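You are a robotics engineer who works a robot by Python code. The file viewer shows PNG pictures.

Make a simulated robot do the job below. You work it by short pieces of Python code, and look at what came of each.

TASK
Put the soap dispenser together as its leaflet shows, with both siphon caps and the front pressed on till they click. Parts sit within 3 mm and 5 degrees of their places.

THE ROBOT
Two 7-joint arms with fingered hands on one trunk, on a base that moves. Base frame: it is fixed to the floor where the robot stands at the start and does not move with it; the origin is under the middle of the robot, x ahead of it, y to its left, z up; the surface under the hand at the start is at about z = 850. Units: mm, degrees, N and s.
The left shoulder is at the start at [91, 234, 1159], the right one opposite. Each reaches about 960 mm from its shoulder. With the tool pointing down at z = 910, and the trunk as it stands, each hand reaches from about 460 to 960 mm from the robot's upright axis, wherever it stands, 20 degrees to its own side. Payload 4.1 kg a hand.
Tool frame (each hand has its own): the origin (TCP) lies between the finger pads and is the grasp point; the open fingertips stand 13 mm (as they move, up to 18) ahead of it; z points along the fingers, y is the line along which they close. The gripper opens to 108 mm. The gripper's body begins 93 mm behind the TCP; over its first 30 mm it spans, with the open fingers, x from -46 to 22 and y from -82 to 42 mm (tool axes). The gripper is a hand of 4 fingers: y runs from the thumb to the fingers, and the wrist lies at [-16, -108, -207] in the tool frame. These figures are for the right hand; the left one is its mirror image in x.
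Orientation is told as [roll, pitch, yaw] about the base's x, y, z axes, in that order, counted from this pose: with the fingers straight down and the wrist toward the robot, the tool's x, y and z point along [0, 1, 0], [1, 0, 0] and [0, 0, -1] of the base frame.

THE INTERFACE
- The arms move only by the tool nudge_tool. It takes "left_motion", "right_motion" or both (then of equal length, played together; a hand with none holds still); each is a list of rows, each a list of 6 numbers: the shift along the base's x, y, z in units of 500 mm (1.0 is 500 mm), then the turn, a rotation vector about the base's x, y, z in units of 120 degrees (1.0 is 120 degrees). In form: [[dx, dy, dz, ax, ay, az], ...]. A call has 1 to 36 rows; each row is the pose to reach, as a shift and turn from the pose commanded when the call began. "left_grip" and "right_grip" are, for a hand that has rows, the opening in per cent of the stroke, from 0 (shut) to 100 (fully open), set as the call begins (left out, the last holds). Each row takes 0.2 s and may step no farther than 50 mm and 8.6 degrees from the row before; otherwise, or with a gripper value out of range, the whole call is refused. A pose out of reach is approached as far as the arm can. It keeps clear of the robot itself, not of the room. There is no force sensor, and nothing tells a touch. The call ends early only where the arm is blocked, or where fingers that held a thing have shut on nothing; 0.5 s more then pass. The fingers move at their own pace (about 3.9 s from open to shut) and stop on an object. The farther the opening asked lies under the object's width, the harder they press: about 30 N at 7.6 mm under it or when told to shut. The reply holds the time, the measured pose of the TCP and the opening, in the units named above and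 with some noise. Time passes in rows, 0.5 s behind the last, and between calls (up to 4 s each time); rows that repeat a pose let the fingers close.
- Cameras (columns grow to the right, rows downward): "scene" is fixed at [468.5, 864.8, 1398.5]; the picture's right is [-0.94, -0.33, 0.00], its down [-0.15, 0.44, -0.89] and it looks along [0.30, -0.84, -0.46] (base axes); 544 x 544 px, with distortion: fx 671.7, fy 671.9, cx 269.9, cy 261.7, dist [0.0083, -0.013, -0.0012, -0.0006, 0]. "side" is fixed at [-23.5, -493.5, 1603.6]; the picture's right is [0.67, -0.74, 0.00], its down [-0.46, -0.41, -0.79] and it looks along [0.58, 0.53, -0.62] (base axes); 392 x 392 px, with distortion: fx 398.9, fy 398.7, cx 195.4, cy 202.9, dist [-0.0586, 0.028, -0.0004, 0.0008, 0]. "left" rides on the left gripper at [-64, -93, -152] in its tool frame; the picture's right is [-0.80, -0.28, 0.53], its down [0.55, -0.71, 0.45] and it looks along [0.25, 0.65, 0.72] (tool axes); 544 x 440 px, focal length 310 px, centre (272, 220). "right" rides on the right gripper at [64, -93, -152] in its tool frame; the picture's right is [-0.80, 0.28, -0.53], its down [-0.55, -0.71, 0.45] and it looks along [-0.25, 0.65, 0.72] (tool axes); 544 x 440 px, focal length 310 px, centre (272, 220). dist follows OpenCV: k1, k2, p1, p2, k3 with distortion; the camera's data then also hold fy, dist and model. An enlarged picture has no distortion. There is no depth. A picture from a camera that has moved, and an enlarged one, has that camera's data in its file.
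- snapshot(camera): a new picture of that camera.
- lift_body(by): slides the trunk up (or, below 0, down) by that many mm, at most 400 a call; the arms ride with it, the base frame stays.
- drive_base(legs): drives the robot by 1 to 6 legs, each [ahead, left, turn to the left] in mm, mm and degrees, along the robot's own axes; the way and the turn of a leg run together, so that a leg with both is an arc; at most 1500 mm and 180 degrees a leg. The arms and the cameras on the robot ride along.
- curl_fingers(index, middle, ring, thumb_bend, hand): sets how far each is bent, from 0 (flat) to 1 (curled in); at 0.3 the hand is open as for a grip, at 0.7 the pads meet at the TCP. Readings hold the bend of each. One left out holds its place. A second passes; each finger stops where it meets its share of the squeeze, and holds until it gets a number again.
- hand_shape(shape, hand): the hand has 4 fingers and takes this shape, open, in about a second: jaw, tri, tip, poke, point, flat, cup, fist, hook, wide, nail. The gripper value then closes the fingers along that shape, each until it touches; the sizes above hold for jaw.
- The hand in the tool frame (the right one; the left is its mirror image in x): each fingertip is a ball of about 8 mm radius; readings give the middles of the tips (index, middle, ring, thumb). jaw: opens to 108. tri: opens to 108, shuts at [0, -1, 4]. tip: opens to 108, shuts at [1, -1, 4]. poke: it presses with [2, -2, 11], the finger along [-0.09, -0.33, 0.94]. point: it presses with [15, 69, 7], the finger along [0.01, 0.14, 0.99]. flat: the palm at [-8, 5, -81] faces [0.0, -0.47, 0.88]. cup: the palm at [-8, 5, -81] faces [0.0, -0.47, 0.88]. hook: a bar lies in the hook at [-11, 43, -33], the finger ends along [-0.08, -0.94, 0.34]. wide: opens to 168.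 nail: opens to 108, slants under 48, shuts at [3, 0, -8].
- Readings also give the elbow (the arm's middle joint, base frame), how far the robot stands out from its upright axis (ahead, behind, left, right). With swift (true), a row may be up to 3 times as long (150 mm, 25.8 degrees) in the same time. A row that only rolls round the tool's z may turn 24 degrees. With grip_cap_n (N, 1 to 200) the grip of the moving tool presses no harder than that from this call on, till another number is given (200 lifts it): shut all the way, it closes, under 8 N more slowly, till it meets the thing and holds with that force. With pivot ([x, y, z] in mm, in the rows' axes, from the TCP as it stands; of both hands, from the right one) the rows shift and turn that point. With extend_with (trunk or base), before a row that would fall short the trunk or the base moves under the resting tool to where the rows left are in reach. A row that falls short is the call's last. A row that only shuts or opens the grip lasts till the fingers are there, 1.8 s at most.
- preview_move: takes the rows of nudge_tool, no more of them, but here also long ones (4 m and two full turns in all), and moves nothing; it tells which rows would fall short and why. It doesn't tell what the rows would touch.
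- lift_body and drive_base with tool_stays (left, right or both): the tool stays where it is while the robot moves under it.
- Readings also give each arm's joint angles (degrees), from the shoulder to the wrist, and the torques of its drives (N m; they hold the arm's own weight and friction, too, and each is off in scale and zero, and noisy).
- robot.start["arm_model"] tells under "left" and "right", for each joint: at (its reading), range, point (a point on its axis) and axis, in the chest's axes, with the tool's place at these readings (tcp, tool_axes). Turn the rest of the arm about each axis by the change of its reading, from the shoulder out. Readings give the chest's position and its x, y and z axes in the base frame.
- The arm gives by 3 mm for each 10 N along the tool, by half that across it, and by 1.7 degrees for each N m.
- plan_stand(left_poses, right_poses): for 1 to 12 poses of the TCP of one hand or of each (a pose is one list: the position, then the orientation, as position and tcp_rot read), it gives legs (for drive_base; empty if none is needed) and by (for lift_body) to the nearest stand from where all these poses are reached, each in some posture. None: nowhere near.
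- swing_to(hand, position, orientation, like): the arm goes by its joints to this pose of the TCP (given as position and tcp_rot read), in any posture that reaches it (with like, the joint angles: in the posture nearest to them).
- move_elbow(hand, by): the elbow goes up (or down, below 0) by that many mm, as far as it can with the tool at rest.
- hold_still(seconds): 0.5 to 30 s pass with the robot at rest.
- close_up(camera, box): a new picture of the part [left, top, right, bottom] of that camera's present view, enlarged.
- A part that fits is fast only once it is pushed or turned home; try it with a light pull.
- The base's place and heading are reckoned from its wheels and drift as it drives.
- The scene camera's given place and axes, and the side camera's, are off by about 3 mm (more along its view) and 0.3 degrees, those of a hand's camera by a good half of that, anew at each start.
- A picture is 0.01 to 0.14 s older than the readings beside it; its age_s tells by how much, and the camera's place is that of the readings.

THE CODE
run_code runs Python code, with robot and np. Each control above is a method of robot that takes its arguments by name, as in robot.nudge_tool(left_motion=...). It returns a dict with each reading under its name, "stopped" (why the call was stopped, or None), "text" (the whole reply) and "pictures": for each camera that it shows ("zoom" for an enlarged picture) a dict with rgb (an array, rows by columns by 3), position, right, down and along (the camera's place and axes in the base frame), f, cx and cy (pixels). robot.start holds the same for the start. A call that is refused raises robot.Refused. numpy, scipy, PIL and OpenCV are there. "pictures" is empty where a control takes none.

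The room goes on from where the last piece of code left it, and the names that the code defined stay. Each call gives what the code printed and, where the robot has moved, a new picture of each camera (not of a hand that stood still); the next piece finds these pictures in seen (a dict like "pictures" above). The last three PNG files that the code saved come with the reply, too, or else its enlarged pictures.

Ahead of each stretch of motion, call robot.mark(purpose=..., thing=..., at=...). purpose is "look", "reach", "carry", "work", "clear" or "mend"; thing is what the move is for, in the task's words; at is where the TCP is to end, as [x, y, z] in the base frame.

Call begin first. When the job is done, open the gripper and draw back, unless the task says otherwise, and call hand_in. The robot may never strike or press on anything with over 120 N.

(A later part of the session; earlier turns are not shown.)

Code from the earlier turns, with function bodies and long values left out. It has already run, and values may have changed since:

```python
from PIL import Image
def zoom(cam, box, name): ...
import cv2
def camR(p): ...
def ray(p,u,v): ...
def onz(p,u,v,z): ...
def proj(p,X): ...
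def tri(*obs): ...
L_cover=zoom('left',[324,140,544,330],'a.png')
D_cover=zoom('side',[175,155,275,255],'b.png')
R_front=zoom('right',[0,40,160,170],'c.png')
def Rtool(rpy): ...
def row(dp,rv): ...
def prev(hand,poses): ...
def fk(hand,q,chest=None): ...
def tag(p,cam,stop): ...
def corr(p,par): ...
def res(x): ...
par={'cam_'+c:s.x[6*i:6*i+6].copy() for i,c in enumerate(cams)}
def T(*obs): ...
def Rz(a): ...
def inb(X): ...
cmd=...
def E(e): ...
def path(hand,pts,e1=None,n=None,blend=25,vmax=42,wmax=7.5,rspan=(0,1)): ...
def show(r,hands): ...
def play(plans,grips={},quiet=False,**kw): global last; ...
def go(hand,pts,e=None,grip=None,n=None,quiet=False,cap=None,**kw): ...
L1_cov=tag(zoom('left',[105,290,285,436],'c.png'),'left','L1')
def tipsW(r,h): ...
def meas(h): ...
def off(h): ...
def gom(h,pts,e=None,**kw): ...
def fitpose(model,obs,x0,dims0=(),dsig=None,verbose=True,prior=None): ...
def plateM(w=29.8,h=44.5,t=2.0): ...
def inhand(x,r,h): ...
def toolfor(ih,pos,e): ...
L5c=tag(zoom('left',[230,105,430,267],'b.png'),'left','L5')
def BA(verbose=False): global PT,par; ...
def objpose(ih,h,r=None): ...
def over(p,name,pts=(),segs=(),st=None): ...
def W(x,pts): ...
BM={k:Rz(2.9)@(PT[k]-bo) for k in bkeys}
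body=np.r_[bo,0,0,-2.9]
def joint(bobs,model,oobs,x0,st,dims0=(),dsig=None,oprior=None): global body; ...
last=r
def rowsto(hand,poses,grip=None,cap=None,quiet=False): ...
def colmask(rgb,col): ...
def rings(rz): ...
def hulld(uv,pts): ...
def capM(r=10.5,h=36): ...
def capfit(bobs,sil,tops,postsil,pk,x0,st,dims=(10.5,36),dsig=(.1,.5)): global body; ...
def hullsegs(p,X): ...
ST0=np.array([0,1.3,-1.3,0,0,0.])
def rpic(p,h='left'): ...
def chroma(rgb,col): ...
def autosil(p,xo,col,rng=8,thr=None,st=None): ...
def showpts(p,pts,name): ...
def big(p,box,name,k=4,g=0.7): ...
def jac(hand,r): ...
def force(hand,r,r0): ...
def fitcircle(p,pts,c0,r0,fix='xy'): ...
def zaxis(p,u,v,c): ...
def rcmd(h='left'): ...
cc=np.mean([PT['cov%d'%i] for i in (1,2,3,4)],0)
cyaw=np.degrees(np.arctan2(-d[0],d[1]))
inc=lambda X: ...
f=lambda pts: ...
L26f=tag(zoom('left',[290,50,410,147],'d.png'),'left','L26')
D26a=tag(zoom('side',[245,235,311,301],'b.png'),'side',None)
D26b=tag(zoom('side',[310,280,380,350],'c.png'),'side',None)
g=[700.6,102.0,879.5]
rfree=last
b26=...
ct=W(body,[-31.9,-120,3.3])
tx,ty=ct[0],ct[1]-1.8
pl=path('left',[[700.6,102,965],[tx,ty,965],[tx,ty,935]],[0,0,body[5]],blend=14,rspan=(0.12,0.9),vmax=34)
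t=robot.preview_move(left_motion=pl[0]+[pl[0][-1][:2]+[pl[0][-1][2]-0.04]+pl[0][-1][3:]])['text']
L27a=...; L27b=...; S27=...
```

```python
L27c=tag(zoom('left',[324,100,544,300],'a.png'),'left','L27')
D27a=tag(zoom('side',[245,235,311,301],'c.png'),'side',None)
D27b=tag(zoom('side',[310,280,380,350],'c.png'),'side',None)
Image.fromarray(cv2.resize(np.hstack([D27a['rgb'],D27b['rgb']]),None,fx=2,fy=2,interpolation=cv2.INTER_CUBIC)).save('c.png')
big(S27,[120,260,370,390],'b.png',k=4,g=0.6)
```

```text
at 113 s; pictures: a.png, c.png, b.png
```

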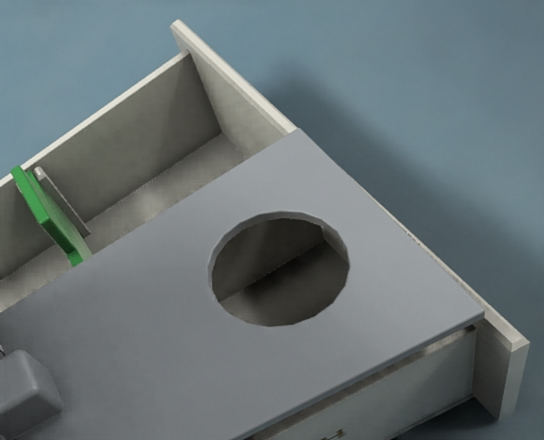

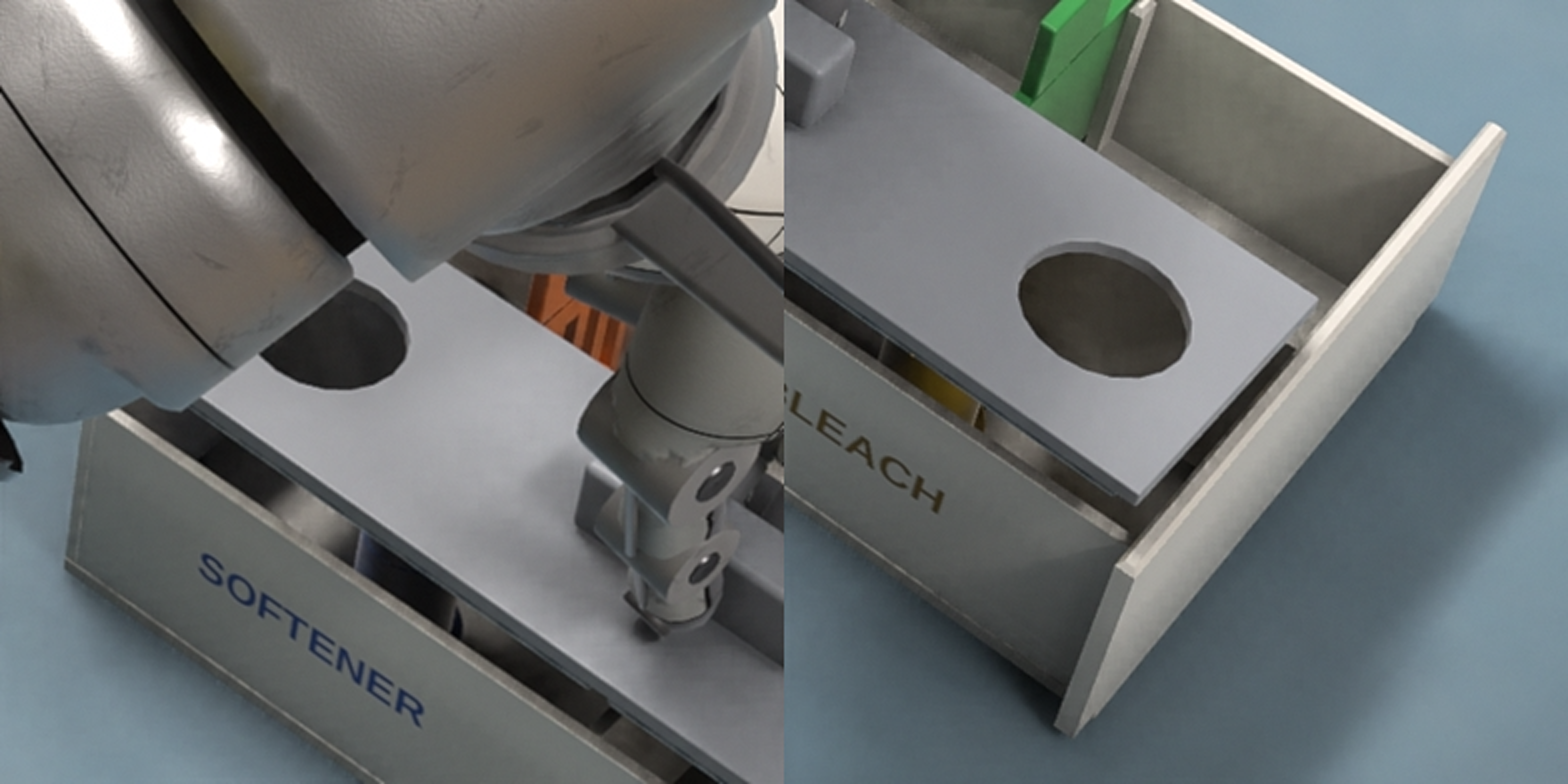

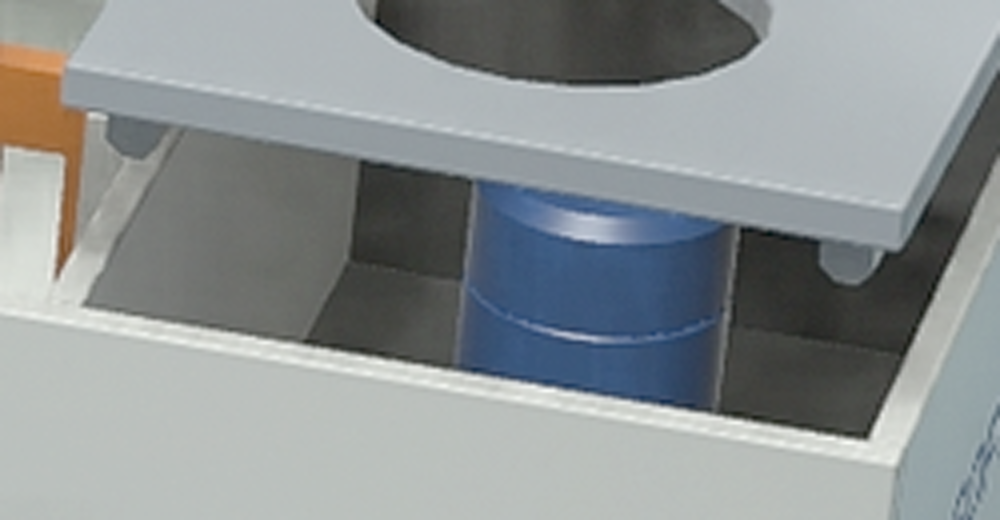

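```python
def coverM(w=32.2,l=114.8): return {1:[w,l,0],2:[-w,l,0],3:[-w,-l,0],4:[w,-l,0]}
bfix=b26+[('body_rear_near',S27,344,376),('flange_far',S27,90,30),('flange_near',S27,497,87),('body_bot',S27,324,524)]
b27=bfix+[('flange_far',L27c,179,18),('flange_near',L27c,530,342),('body_rear_near',L27b,175,401)]
o27=[(1,S27,136,277),(2,S27,345.5,312.5),(3,S27,485,53),(1,L27b,110,63),(2,L27b,117,379),(3,L27a,453,396),(4,L27a,166,112),(3,D27b,176.5,246),(4,D27b,267,148.5)]
x=joint(b27,coverM,o27,np.array([567,-283,920,0,0,-3.6]),'L27',np.array([32.2,114.8]),np.array([.3,.3]))
ct=W(body,[-31.9,-120,3.3]); print(ct,x[:3]-ct)
CD=x[6:].copy()
ihv=inhand(x,rcmd(),'left'); tp,te=toolfor(ihv,ct+[0,0,8.5],[0,0,body[5]]); print(tp,te)
```

```text
body [ 607.06 -164.96  901.06    0.      0.     -3.59] stop [-0.45 -0.47  1.02 -0.04 -0.15 -0.02] 
obj [ 566.67 -283.04  919.86   -0.13    0.21   -4.95   32.22  115.11] rms 0.7767774973615897
    flange_far side [-2.62  0.08]
    body_bot side [0.21 2.76]
[ 567.7  -282.72  904.36] [-1.03 -0.32 15.5 ]
[ 568.75 -284.16  928.  ] [ 0.12 -0.21 -2.31]
at 113 s; pictures: none, as the robot has not moved
```

```python
r=go('left',tp,te,n=4); rfree=last
xo=objpose(ihv,'left',rcmd())
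S28=tag(zoom('scene',[375,180,475,280],'a.png'),'scene',None)
D28=tag(zoom('side',[310,280,380,350],'c.png'),'side',None)
C=W(xo,list(coverM(*CD).values()))
print(proj(corr(S28,par),C),proj(corr(D28,par),C)*2)
big(D28,[0,0,392,392],'c.png',k=2,g=1)
```

```text
t 114.3 stopped None chest [2.9, -154.2, 1142.0]
left cmd [ 568.75 -284.16  928.  ] [ 0.12 -0.21 -2.31] meas [567.9, -283.0, 927.5] [0.2, -0.2, -2.5] open 8.3
  tips [[-9.7, 11.6, 4.3], [9.3, 12.1, 3.9], [27.3, -4.3, -70.5], [0.4, -14.4, 2.7]] 
  q [92.6, 22.5, -86.9, 112.3, 52.4, -87.7, 110.6] tau [21.37, 7.32, 9.93, -0.85, -1.58, -0.38, 0.03]
[[138.58 298.24]
 [348.11 333.19]
 [471.47  70.58]
 [289.54  45.11]] [[-425.64 -299.65]
 [-608.09 -151.27]
 [ 356.09  504.29]
 [ 526.36  305.34]]
at 114 s; pictures: scene, left, side, a.png, c.png
```

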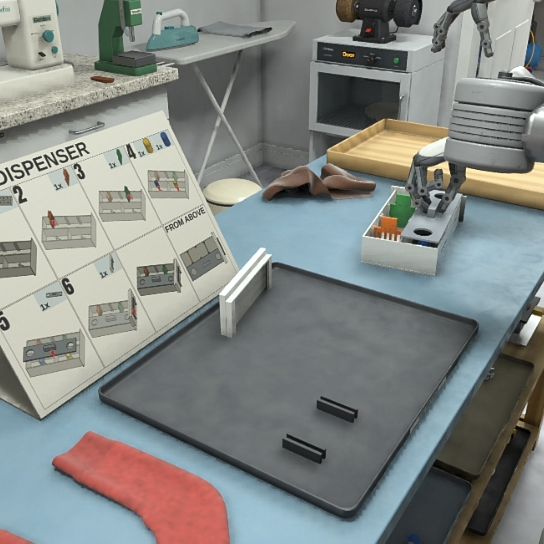

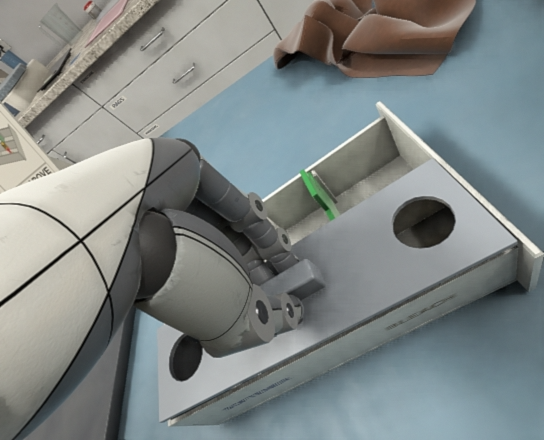

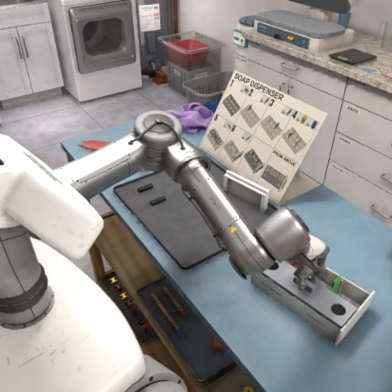

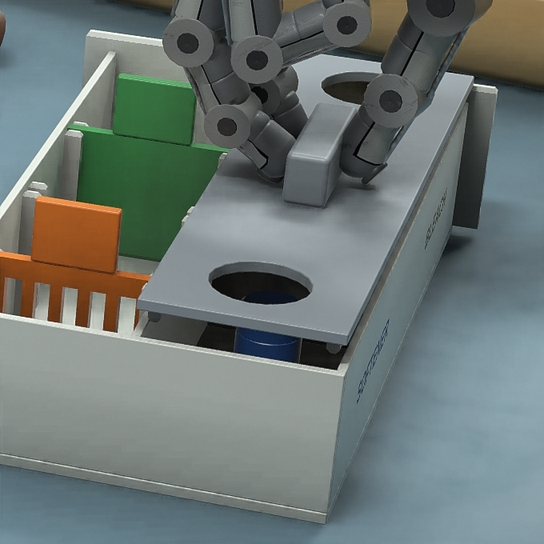

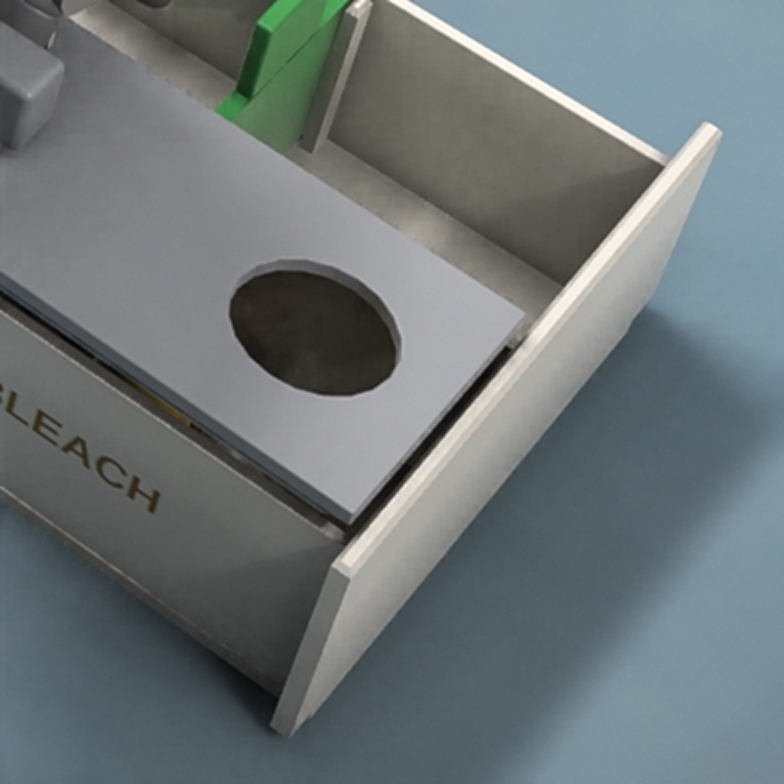

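```python
x=fitpose(lambda:coverM(*CD),[(1,S28,139,300),(2,S28,350,335),(3,S28,474,75),(3,D28,176,256.5),(4,D28,262,156.5)],xo,prior=[1,1,1,.2,.2,.2])
err=np.clip((x[:3]-ct)*[1,1,0],-1.2,1.2); print(err,x[5]-body[5])
p0,e0=cmd['left']; p1=p0-err; e1=e0-[0,0,np.clip(x[5]-body[5],-.4,.4)]
r=rowsto('left',[(p1+[0,0,-z],e1) for z in [0.5,2,4,6,8,10]]); print(force('left',last,rfree))
S28=tag(zoom('scene',[375,180,475,280],'a.png'),'scene',None)
D28=tag(zoom('side',[310,280,380,350],'c.png'),'side',None)
big(D28,[0,0,392,392],'c.png',k=2,g=1)
```

```text
fit [ 567.01 -282.88  911.84    0.19   -0.02   -3.72] rms 0.55
[-0.7  -0.15  0.  ] -0.13107425384221516
t 116.0 stopped None chest [2.6, -155.0, 1141.3]
left cmd [ 569.44 -284.01  918.  ] [ 0.12 -0.21 -2.18] meas [569.2, -283.4, 921.0] [0.2, -0.2, -2.0] open 8.7
  tips [[-10.4, 10.3, 3.8], [8.9, 11.1, 3.6], [27.3, -4.3, -70.5], [-0.1, -15.1, 3.0]] 
  q [91.8, 22.1, -87.5, 111.5, 51.7, -87.5, 110.8] tau [18.88, 7.42, 8.68, -0.91, -0.97, -0.16, 0.15]
[-0.98  0.85  4.88]
at 116 s; pictures: scene, left, side, a.png, c.png
```

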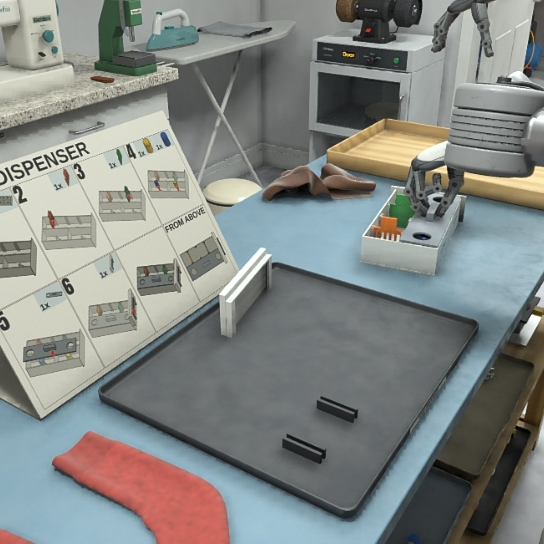

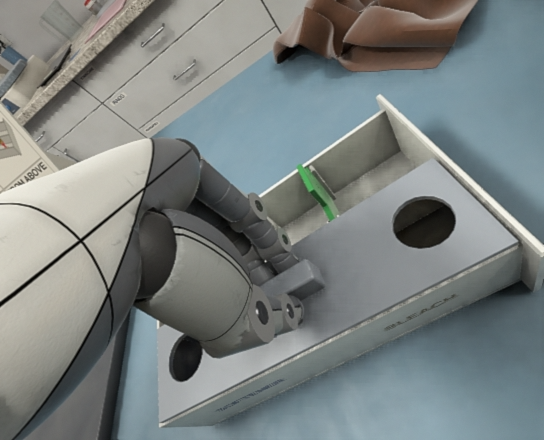

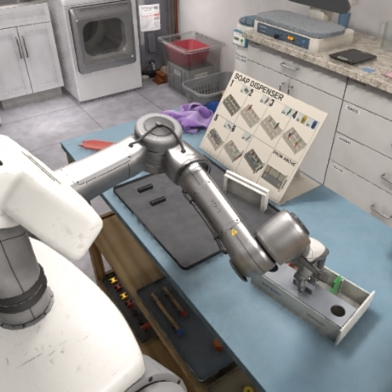

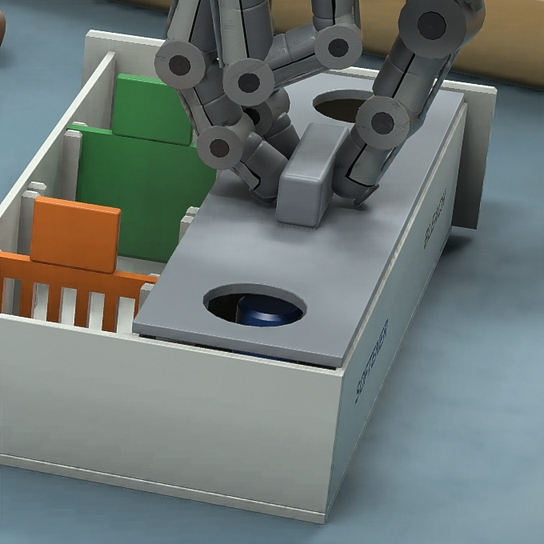

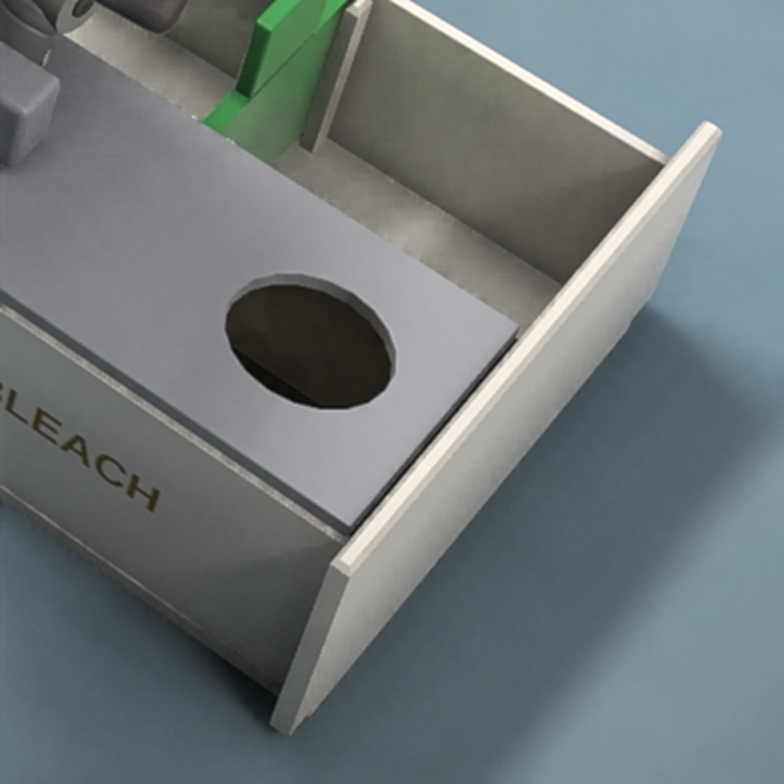

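```python
x=fitpose(lambda:coverM(*CD),[(1,S28,133,323),(2,S28,344,358),(3,S28,463,91),(3,D28,174,262),(4,D28,259,162.5)],xo)
print(x[:3]-ct,x[5]-body[5])
Sf=tag(zoom('scene',[200,245,293,338],'a.png'),'scene',None)
big(Sf,[80,260,240,544],'a.png',k=3,g=1.3); big(Sf,[300,0,460,284],'b.png',k=3,g=1.3)
Image.fromarray(np.hstack([np.array(Image.open('a.png')),np.array(Image.open('b.png'))])).save('a.png')
big(L26f,[0,0,544,440],'b.png',k=2,g=1.3)
big(R_front,[180,220,340,420],'c.png',k=4,g=1.3)
```

```text
fit [ 568.89 -282.35  904.6    -0.05    0.06   -3.31] rms 0.58
[1.19 0.38 0.24] 0.28498602917609483
at 116 s; pictures: a.png, b.png, c.png
```

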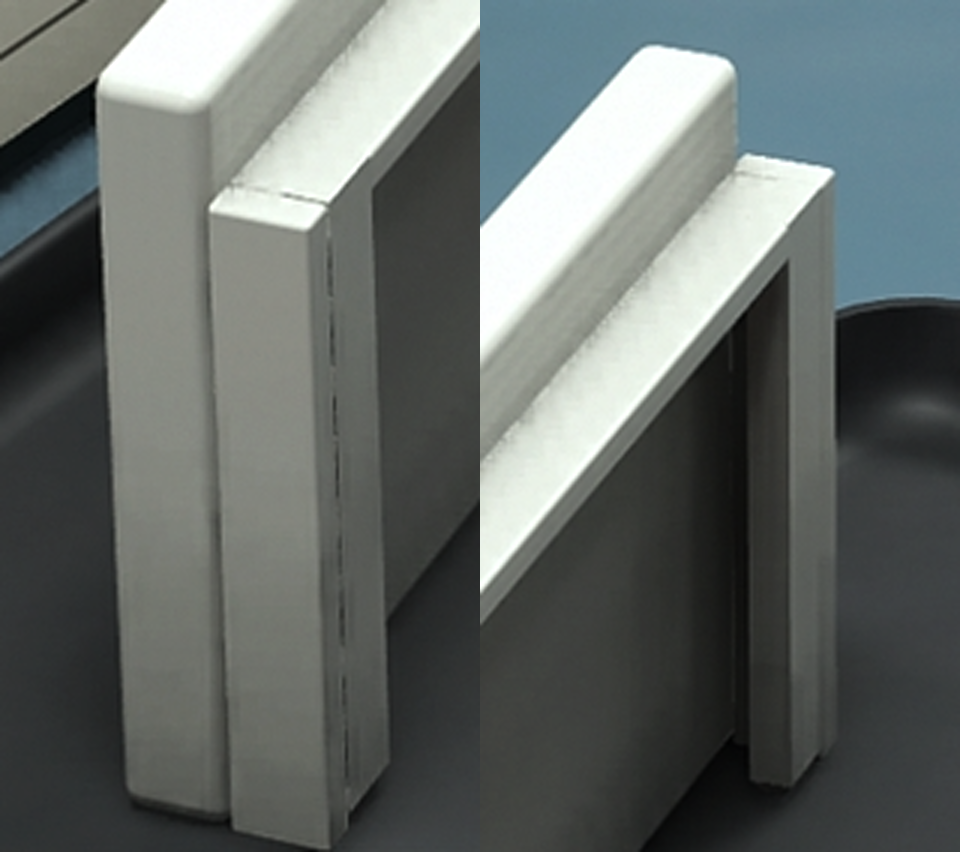

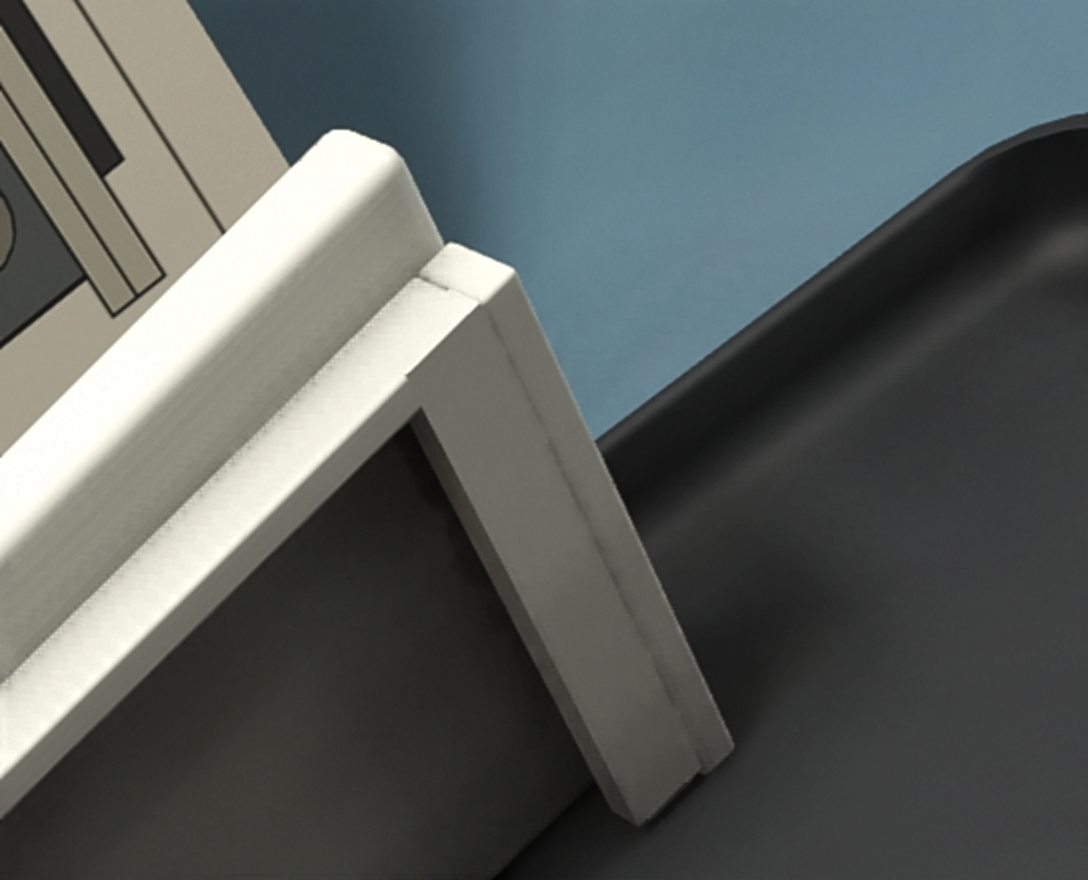

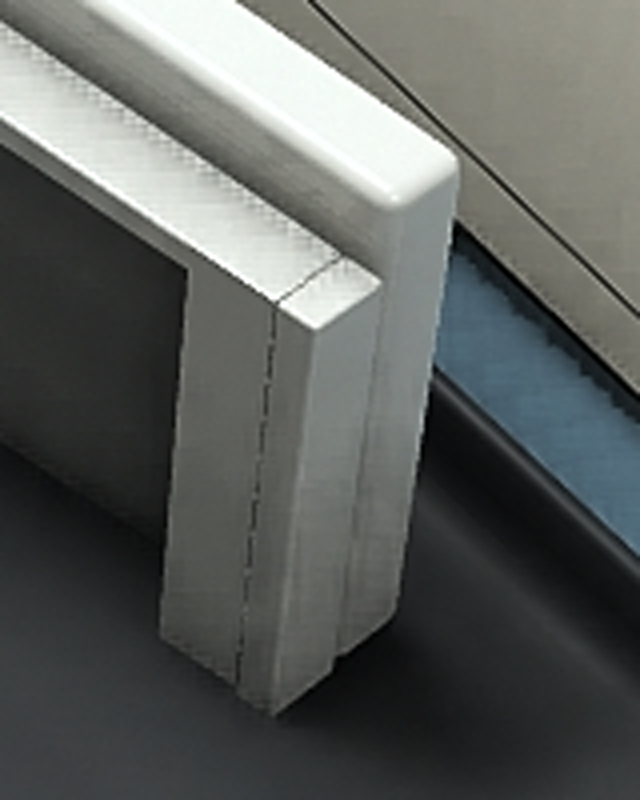

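```python
fa,e1=T((Sf,80+309/3,260+229/3),(L_cover,117,189),(D_cover,190,78),(L1_cov,75,169))
fb,e2=T((Sf,300+(834-480)/3,172/3),(L_cover,361,42),(D_cover,353,159),(R_front,180+316/4,220+329/4),(L26f,257.5,135))
print(fa,e1,fb,e2)
fo=(fa+fb)/2; d=fa-fb; fyaw=np.degrees(np.arctan2(-d[0],d[1])); print(fo,fyaw,np.linalg.norm(d)/2)
inf=lambda X:Rz(-fyaw)@(X-fo)
def onplane(p,u,v,ax,val,o=fo,yaw=fyaw):
    a,dd=ray(corr(p,par),u,v); a=Rz(-yaw)@(a-o); dd=Rz(-yaw)@dd; return a+dd*(val-a[ax])/dd[ax]
hl=np.linalg.norm(d)/2
for n,(u,v) in {'frame face':(309,229),'frame back':(210,211),'panel outer':(97,100),'panel top':(150,92),'foot':(329,850),'foot back':(231,829)}.items(): print(n,onplane(Sf,80+u/3,260+v/3,1,hl))
for n,(u,v) in {'corner':(515,270),'seam':(481,303),'lip inner':(423,407),'lip foot':(641,826),'foot':(735,746)}.items(): print(n,onplane(L26f,u/2,v/2,0,0))
for n,(u,v) in {'corner':(316,329),'back':(381,284),'ptop in':(388,200),'ptop out':(460,158),'foot':(275,717)}.items(): print('R',n,onplane(R_front,180+u/4,220+v/4,1,-hl))
print('lip',onplane(Sf,300+(790-480)/3,500/3,1,-66),onplane(Sf,300+(749-480)/3,500/3,1,-66),onplane(Sf,300+(731-480)/3,600/3,1,-74))
for p,pts in [(L27c,[(530,342),(512,349),(179,18),(170,27)]),(D27b,[((1131-784)/2,287),((1114-784)/2,282.5)]),(L5c,[(311,25),(316,31)])]:
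    for u,v in pts: print('flange',onplane(p,u,v,2,5,body[:3],body[5]))
print(onplane(L27c,523,375,0,-73.5,body[:3],body[5]),onplane(L27c,506,382,0,-73.5,body[:3],body[5]))
print(onplane(D27b,(1103-784)/2,656/2,0,-73.5,body[:3],body[5]),onplane(D27b,(1085-784)/2,645/2,0,-73.5,body[:3],body[5]))
```

```text
[790.3  127.92 915.05] [1.34, 0.59, 0.5, 1.81] [787.19 -29.03 913.77] [0.56, 0.71, 1.3, 0.35, 1.66]
[788.75  49.44 914.41] -1.1334857721803384 78.49591200902908
frame face [ 1.19 78.5  -0.59]
frame back [ 9.82 78.5  -0.72]
panel outer [19.34 78.5   7.61]
panel top [14.64 78.5   9.31]
foot [  1.52  78.5  -60.02]
foot back [ 10.3   78.5  -60.02]
corner [  0.   -79.95  -2.29]
seam [  0.   -76.25  -2.23]
lip inner [  0.   -68.09  -5.64]
lip foot [  0.   -68.25 -60.96]
foot [  0.   -79.98 -62.01]
R corner [ -0.13 -78.5   -1.05]
R back [  8.33 -78.5   -1.24]
R ptop in [  7.71 -78.5   10.61]
R ptop out [ 17.31 -78.5    9.43]
R foot [  0.74 -78.5  -61.59]
lip [  0.14 -66.   -28.54] [  4.14 -66.   -29.29] [  9.13 -74.   -44.86]
flange [ -73.33 -240.43    5.  ]
flange [ -72.93 -236.93    5.  ]
flange [  74.58 -239.69    5.  ]
flange [  73.51 -235.46    5.  ]
flange [ -73.56 -240.3     5.  ]
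flange [ -74.09 -237.11    5.  ]
flange [ -75.09 -239.43    5.  ]
flange [ -75.04 -234.41    5.  ]
[ -73.5  -240.37  -15.85] [ -73.5  -236.31  -14.61]
[ -73.5  -240.85  -20.9 ] [ -73.5  -237.18  -21.35]
at 116 s; pictures: none, as the robot has not moved
```

```python
robot.mark(purpose='clear',thing='cover',at=[569,-284,975])
r=go('left',[569.2,-284,920.5],grip=24,n=2)
if last['left_opening']>18:
    robot.mark(purpose='reach',thing='front',at=[803,47.5,925])
    pl=path('left',[[569.2,-284,985],[803,47.5,985],[803,47.5,948]],[0,0,fyaw],blend=14)
    t=robot.preview_move(left_motion=pl[0])['text']; print(t)
    if t.startswith('every'):
        r=play({'left':pl}); rfree=last
        L29a=tag(zoom('left',[330,175,450,272],'a.png'),'left','L29')
        S29=tag(zoom('scene',[195,225,305,335],'b.png'),'scene',None)
        D29=tag(zoom('side',[212,150,278,216],'c.png'),'side',None); big(D29,[0,0,392,392],'c.png',k=2,g=1)
```

```text
t 116.9 stopped None chest [3.9, -154.5, 1138.4]
left cmd [ 569.2 -284.   920.5] [ 0.12 -0.21 -2.18] meas [569.6, -285.1, 920.5] [0.2, -0.3, -2.1] open 14.3
  tips [[-9.6, 14.7, 4.7], [9.7, 14.4, 4.6], [27.3, -4.3, -70.5], [1.2, -18.2, 2.7]] 
  q [92.9, 22.2, -88.0, 111.7, 52.5, -87.0, 111.3] tau [19.92, 8.02, 10.15, -0.51, -1.6, -0.4, 0.07]
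at 117 s; pictures: scene, left, side
```

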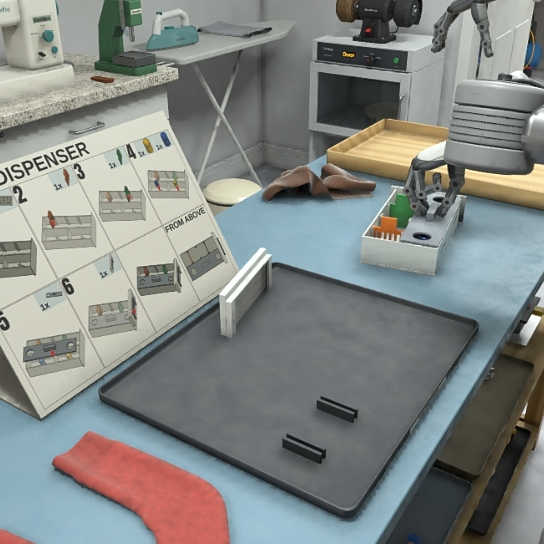

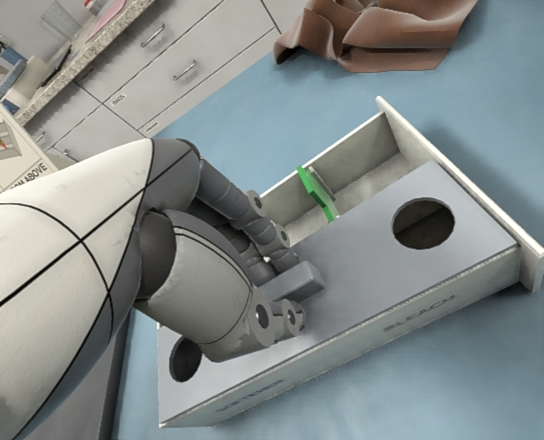

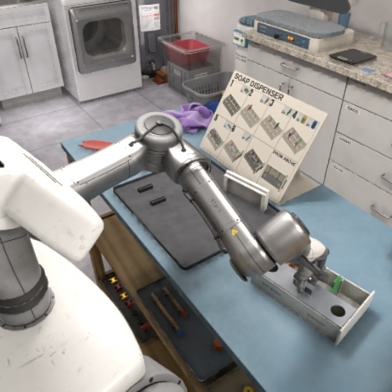

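```python
robot.mark(purpose='reach',thing='front',at=[803,47.5,925])
pl=path('left',[[569.2,-284,985],[803,47.5,985],[803,47.5,948]],[0,0,fyaw],blend=14)
t=robot.preview_move(left_motion=pl[0])['text']; print(t)
if t.startswith('every'):
    r=play({'left':pl}); rfree=last
    L29a=tag(zoom('left',[330,175,450,272],'a.png'),'left','L29')
    S29=tag(zoom('scene',[195,225,305,335],'b.png'),'scene',None)
    D29=tag(zoom('side',[212,150,278,216],'c.png'),'side',None); big(D29,[0,0,392,392],'c.png',k=2,g=1)
```

```text
every row is in reach
left fingertips at the last pose, as now bent (base frame): [[819.0, 37.0, 942.0], [820.0, 56.0, 943.0], [799.0, 74.0, 1017.0], [783.0, 49.0, 944.0]]
t 120.8 stopped None chest [5.1, -152.6, 1140.0]
left cmd [803.   47.5 948. ] [ 0.    0.   -1.13] meas [801.6, 48.0, 947.8] [0.3, 0.4, -1.1] open 22.4
  tips [[-10.6, 19.7, 4.2], [9.4, 20.4, 4.0], [27.3, -8.3, -59.5], [1.4, -19.9, 2.8]] 
  q [84.2, 52.5, -84.7, 88.7, 61.9, -57.8, 64.2] tau [24.85, 7.9, 9.36, -1.61, -1.39, 0.3, 0.13]
at 121 s; pictures: scene, left, side, a.png, b.png, c.png
```

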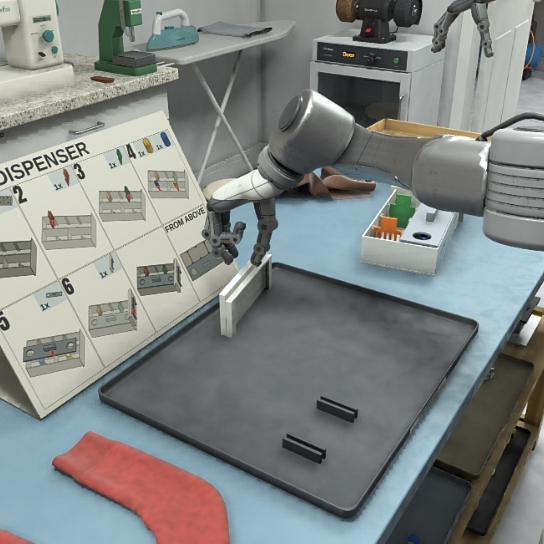

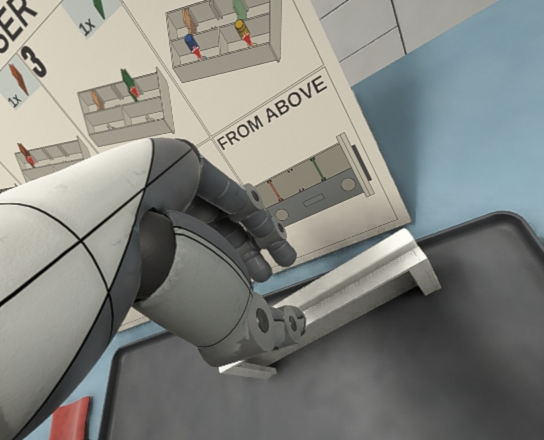

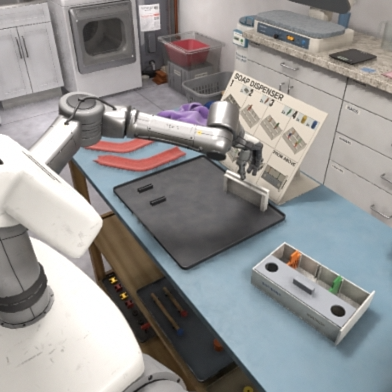

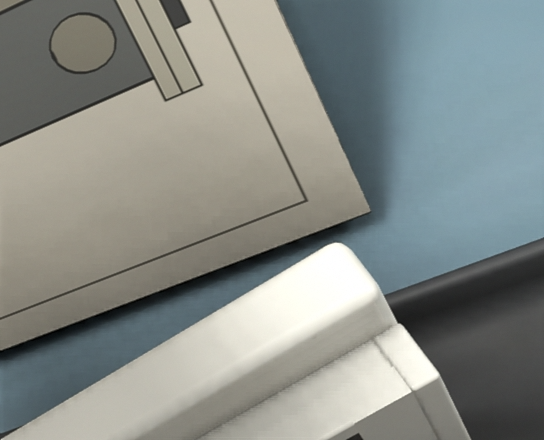

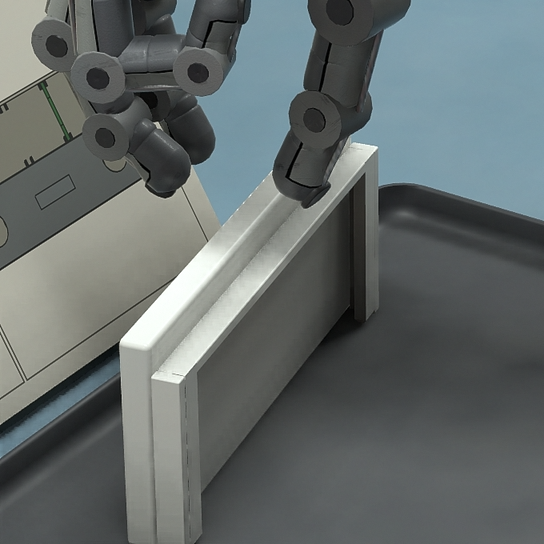

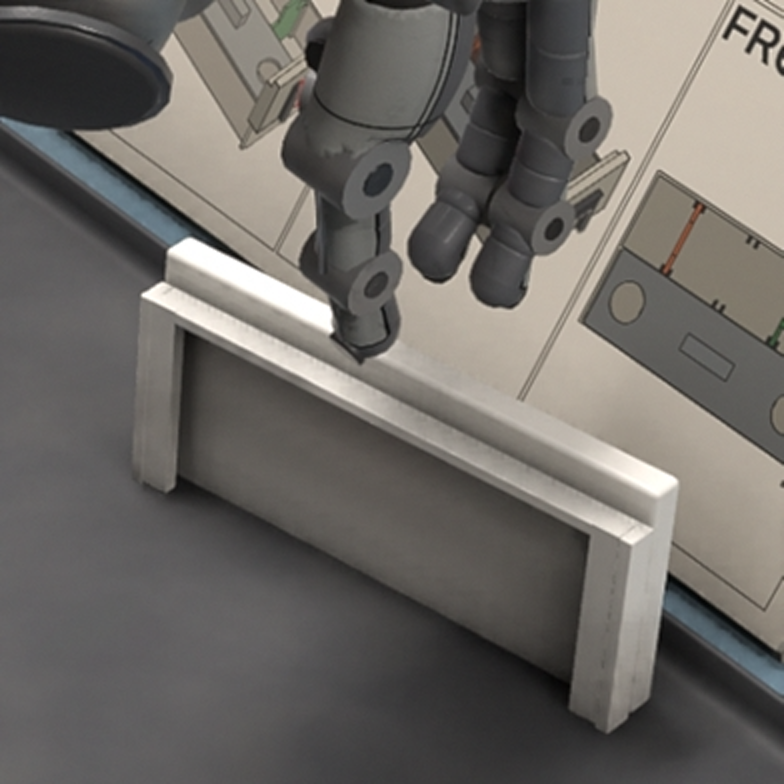

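```python
fa2,e1=T((S29,182,383),(D29,70,147.5)); fb2,e2=T((S29,378,147),(D29,317,272)); print(fa2,e1,fb2,e2)
print('panel top',T((S29,136,343),(D29,89,121)),T((S29,336,113),(D29,334,243)))
tw=tipsW(last,'left'); twc=cmd['left'][0]+np.array(last['left_fingertips'])@Rtool(cmd['left'][1]).T
for i,o in [(0,[(S29,190,140),(D29,249,139)]),(1,[(S29,166,167),(D29,218,127)]),(3,[(S29,301,178),(D29,183,163)])]:
    X,e=T(*o); print(i,X,e,X-twc[i])
L29b=tag(zoom('left',[200,315,300,396],'a.png'),'left','L29')
L29c=tag(zoom('left',[360,220,460,301],'b.png'),'left','L29')
D29b=tag(zoom('side',[245,230,375,360],'c.png'),'side',None)
```

```text
[790.73 128.22 914.47] [0.28, 0.28] [787.83 -28.87 913.75] [0.35, 0.35]
panel top (array([804.8 , 127.4 , 924.45]), [0.33, 0.33]) (array([801.69, -28.29, 923.73]), [0.06, 0.06])
0 [823.45  40.11 943.29] [0.01, 0.01] [ 0.97  3.6  -0.51]
1 [823.2   58.81 942.85] [0.49, 0.49] [-0.39  2.31 -1.15]
3 [783.37  51.72 943.27] [0.42, 0.42] [ 0.23  2.43 -1.93]
at 121 s; pictures: a.png, b.png, c.png
```

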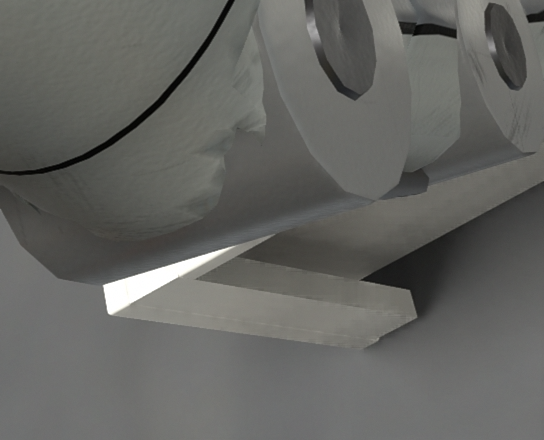

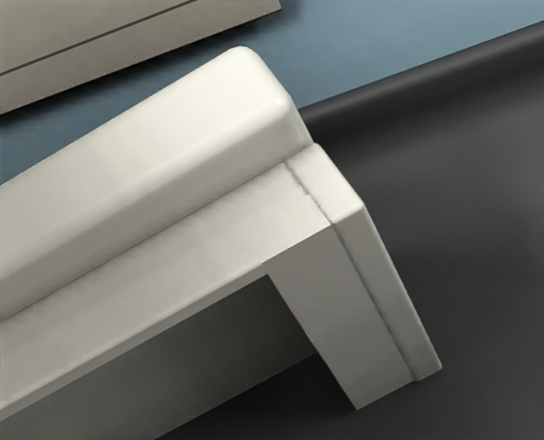

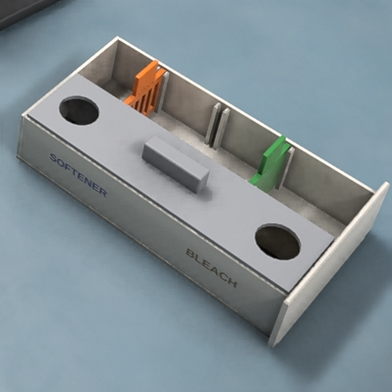

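```python
g=[804.0,46.8,925.7]
r=go('left',g,n=5,grip=18); F=force('left',last,rfree); print(F)
Sa=tag(zoom('scene',[195,225,305,335],'b.png'),'scene',None)
if F[2]<6:
    r=go('left',g,grip=0,cap=12,n=1); print(force('left',last,rfree))
Sb=tag(zoom('scene',[195,225,305,335],'b.png'),'scene',None)
Image.fromarray(np.hstack([Sa['rgb'],Sb['rgb']])).save('b.png')
D30=tag(zoom('side',[212,150,278,216],'c.png'),'side',None); big(D30,[0,0,392,392],'c.png',k=2,g=1)
L30=tag(zoom('left',[180,170,460,396],'a.png'),'left','L30')
```

```text
t 122.0 stopped None chest [5.1, -152.7, 1140.1]
left cmd [804.   46.8 925.7] [ 0.    0.   -1.13] meas [804.0, 47.1, 923.6] [0.3, 0.4, -1.2] open 17.0
  tips [[-9.1, 16.6, 3.3], [9.8, 17.2, 5.1], [27.3, -8.3, -59.5], [1.1, -17.7, 2.1]] 
  q [82.2, 51.4, -85.0, 87.8, 59.8, -56.6, 65.1] tau [24.63, 8.43, 9.31, -1.63, -1.35, 0.37, 0.17]
[-0.32  0.16  0.31]
t 123.5 stopped None chest [4.7, -152.7, 1140.1]
left cmd [804.   46.8 925.7] [ 0.    0.   -1.13] meas [803.5, 46.9, 923.9] [0.2, 0.4, -1.1] open 4.1
  tips [[-9.2, 9.7, 4.3], [10.3, 10.5, 4.0], [27.0, -7.3, -67.3], [0.5, -12.0, 4.0]] 
  q [82.2, 51.3, -85.0, 87.8, 59.9, -56.7, 65.1] tau [23.08, 7.88, 8.59, -1.28, -1.01, 0.42, 0.05]
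[-0.2   0.71  2.48]
at 123 s; pictures: scene, left, side, b.png, c.png, a.png
```

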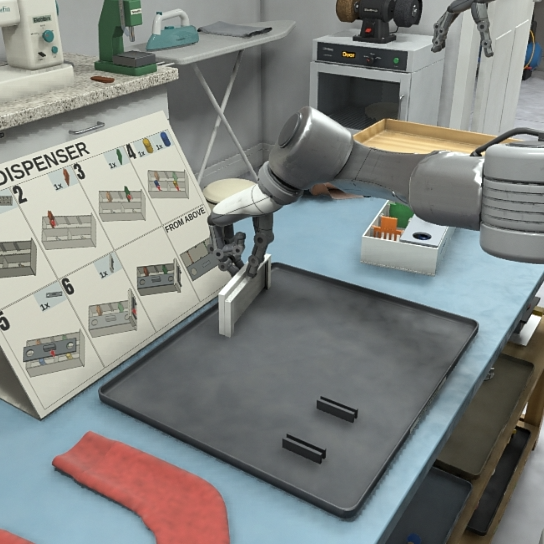

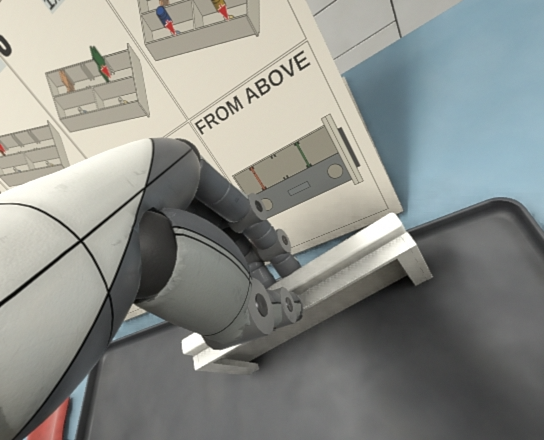

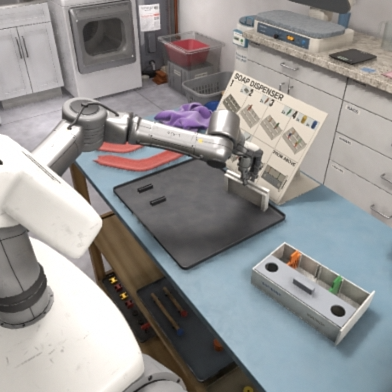

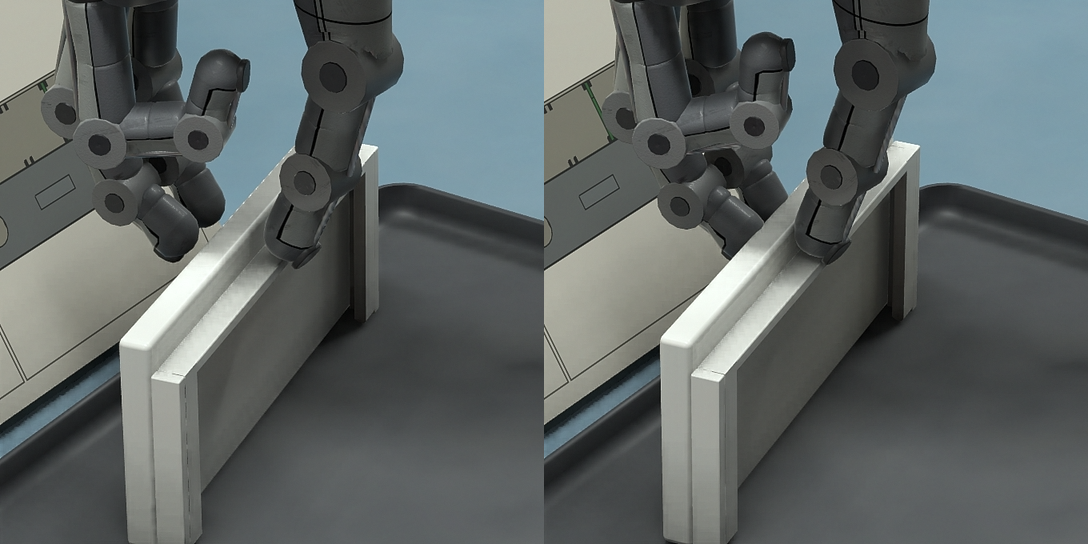

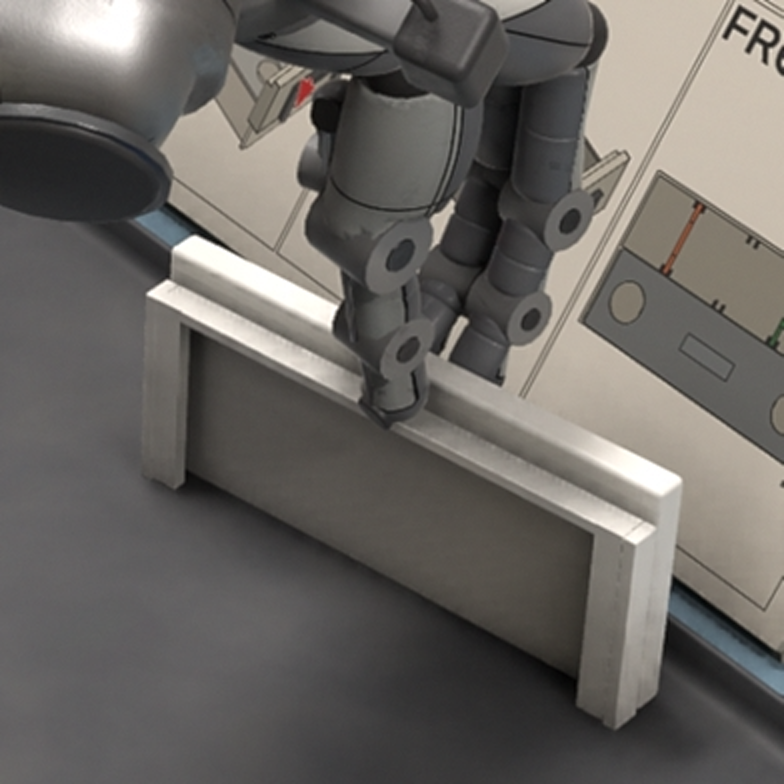

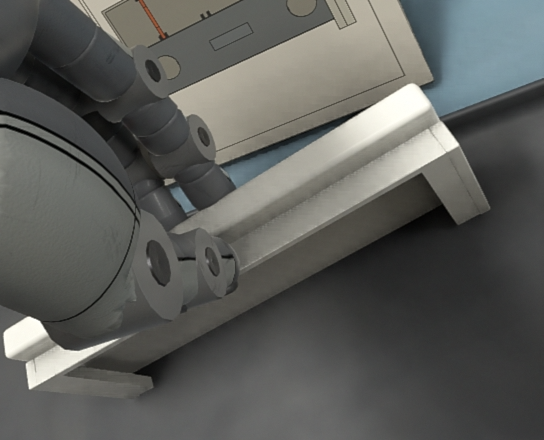

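```python
ft=W(body,[0,-238.2+6.4,5.3+3]); print(ft)
robot.mark(purpose='carry',thing='front',at=[592,-413,920])
r=go('left',[804,46.8,937],n=4); print(force('left',last,rfree))
L31=tag(zoom('left',[180,170,460,396],'a.png'),'left','L31')
S31=tag(zoom('scene',[195,225,305,335],'b.png'),'scene',None)
D31=tag(zoom('side',[212,150,278,216],'c.png'),'side',None); big(D31,[0,0,392,392],'c.png',k=2,g=1)
```

```text
[ 592.53 -396.3   909.36]
t 124.8 stopped None chest [5.3, -152.6, 1140.0]
left cmd [804.   46.8 937. ] [ 0.    0.   -1.13] meas [803.4, 46.6, 935.9] [0.4, 0.4, -1.1] open 3.0
  tips [[-9.2, 9.7, 4.3], [8.7, 10.8, 4.3], [26.8, -4.0, -70.9], [0.5, -12.0, 4.0]] 
  q [82.9, 51.7, -84.5, 88.1, 60.6, -57.4, 64.6] tau [25.36, 9.12, 9.89, -1.35, -1.41, 0.4, 0.22]
[ 0.66  0.18 -1.27]
at 125 s; pictures: scene, left, side, a.png, b.png, c.png
```

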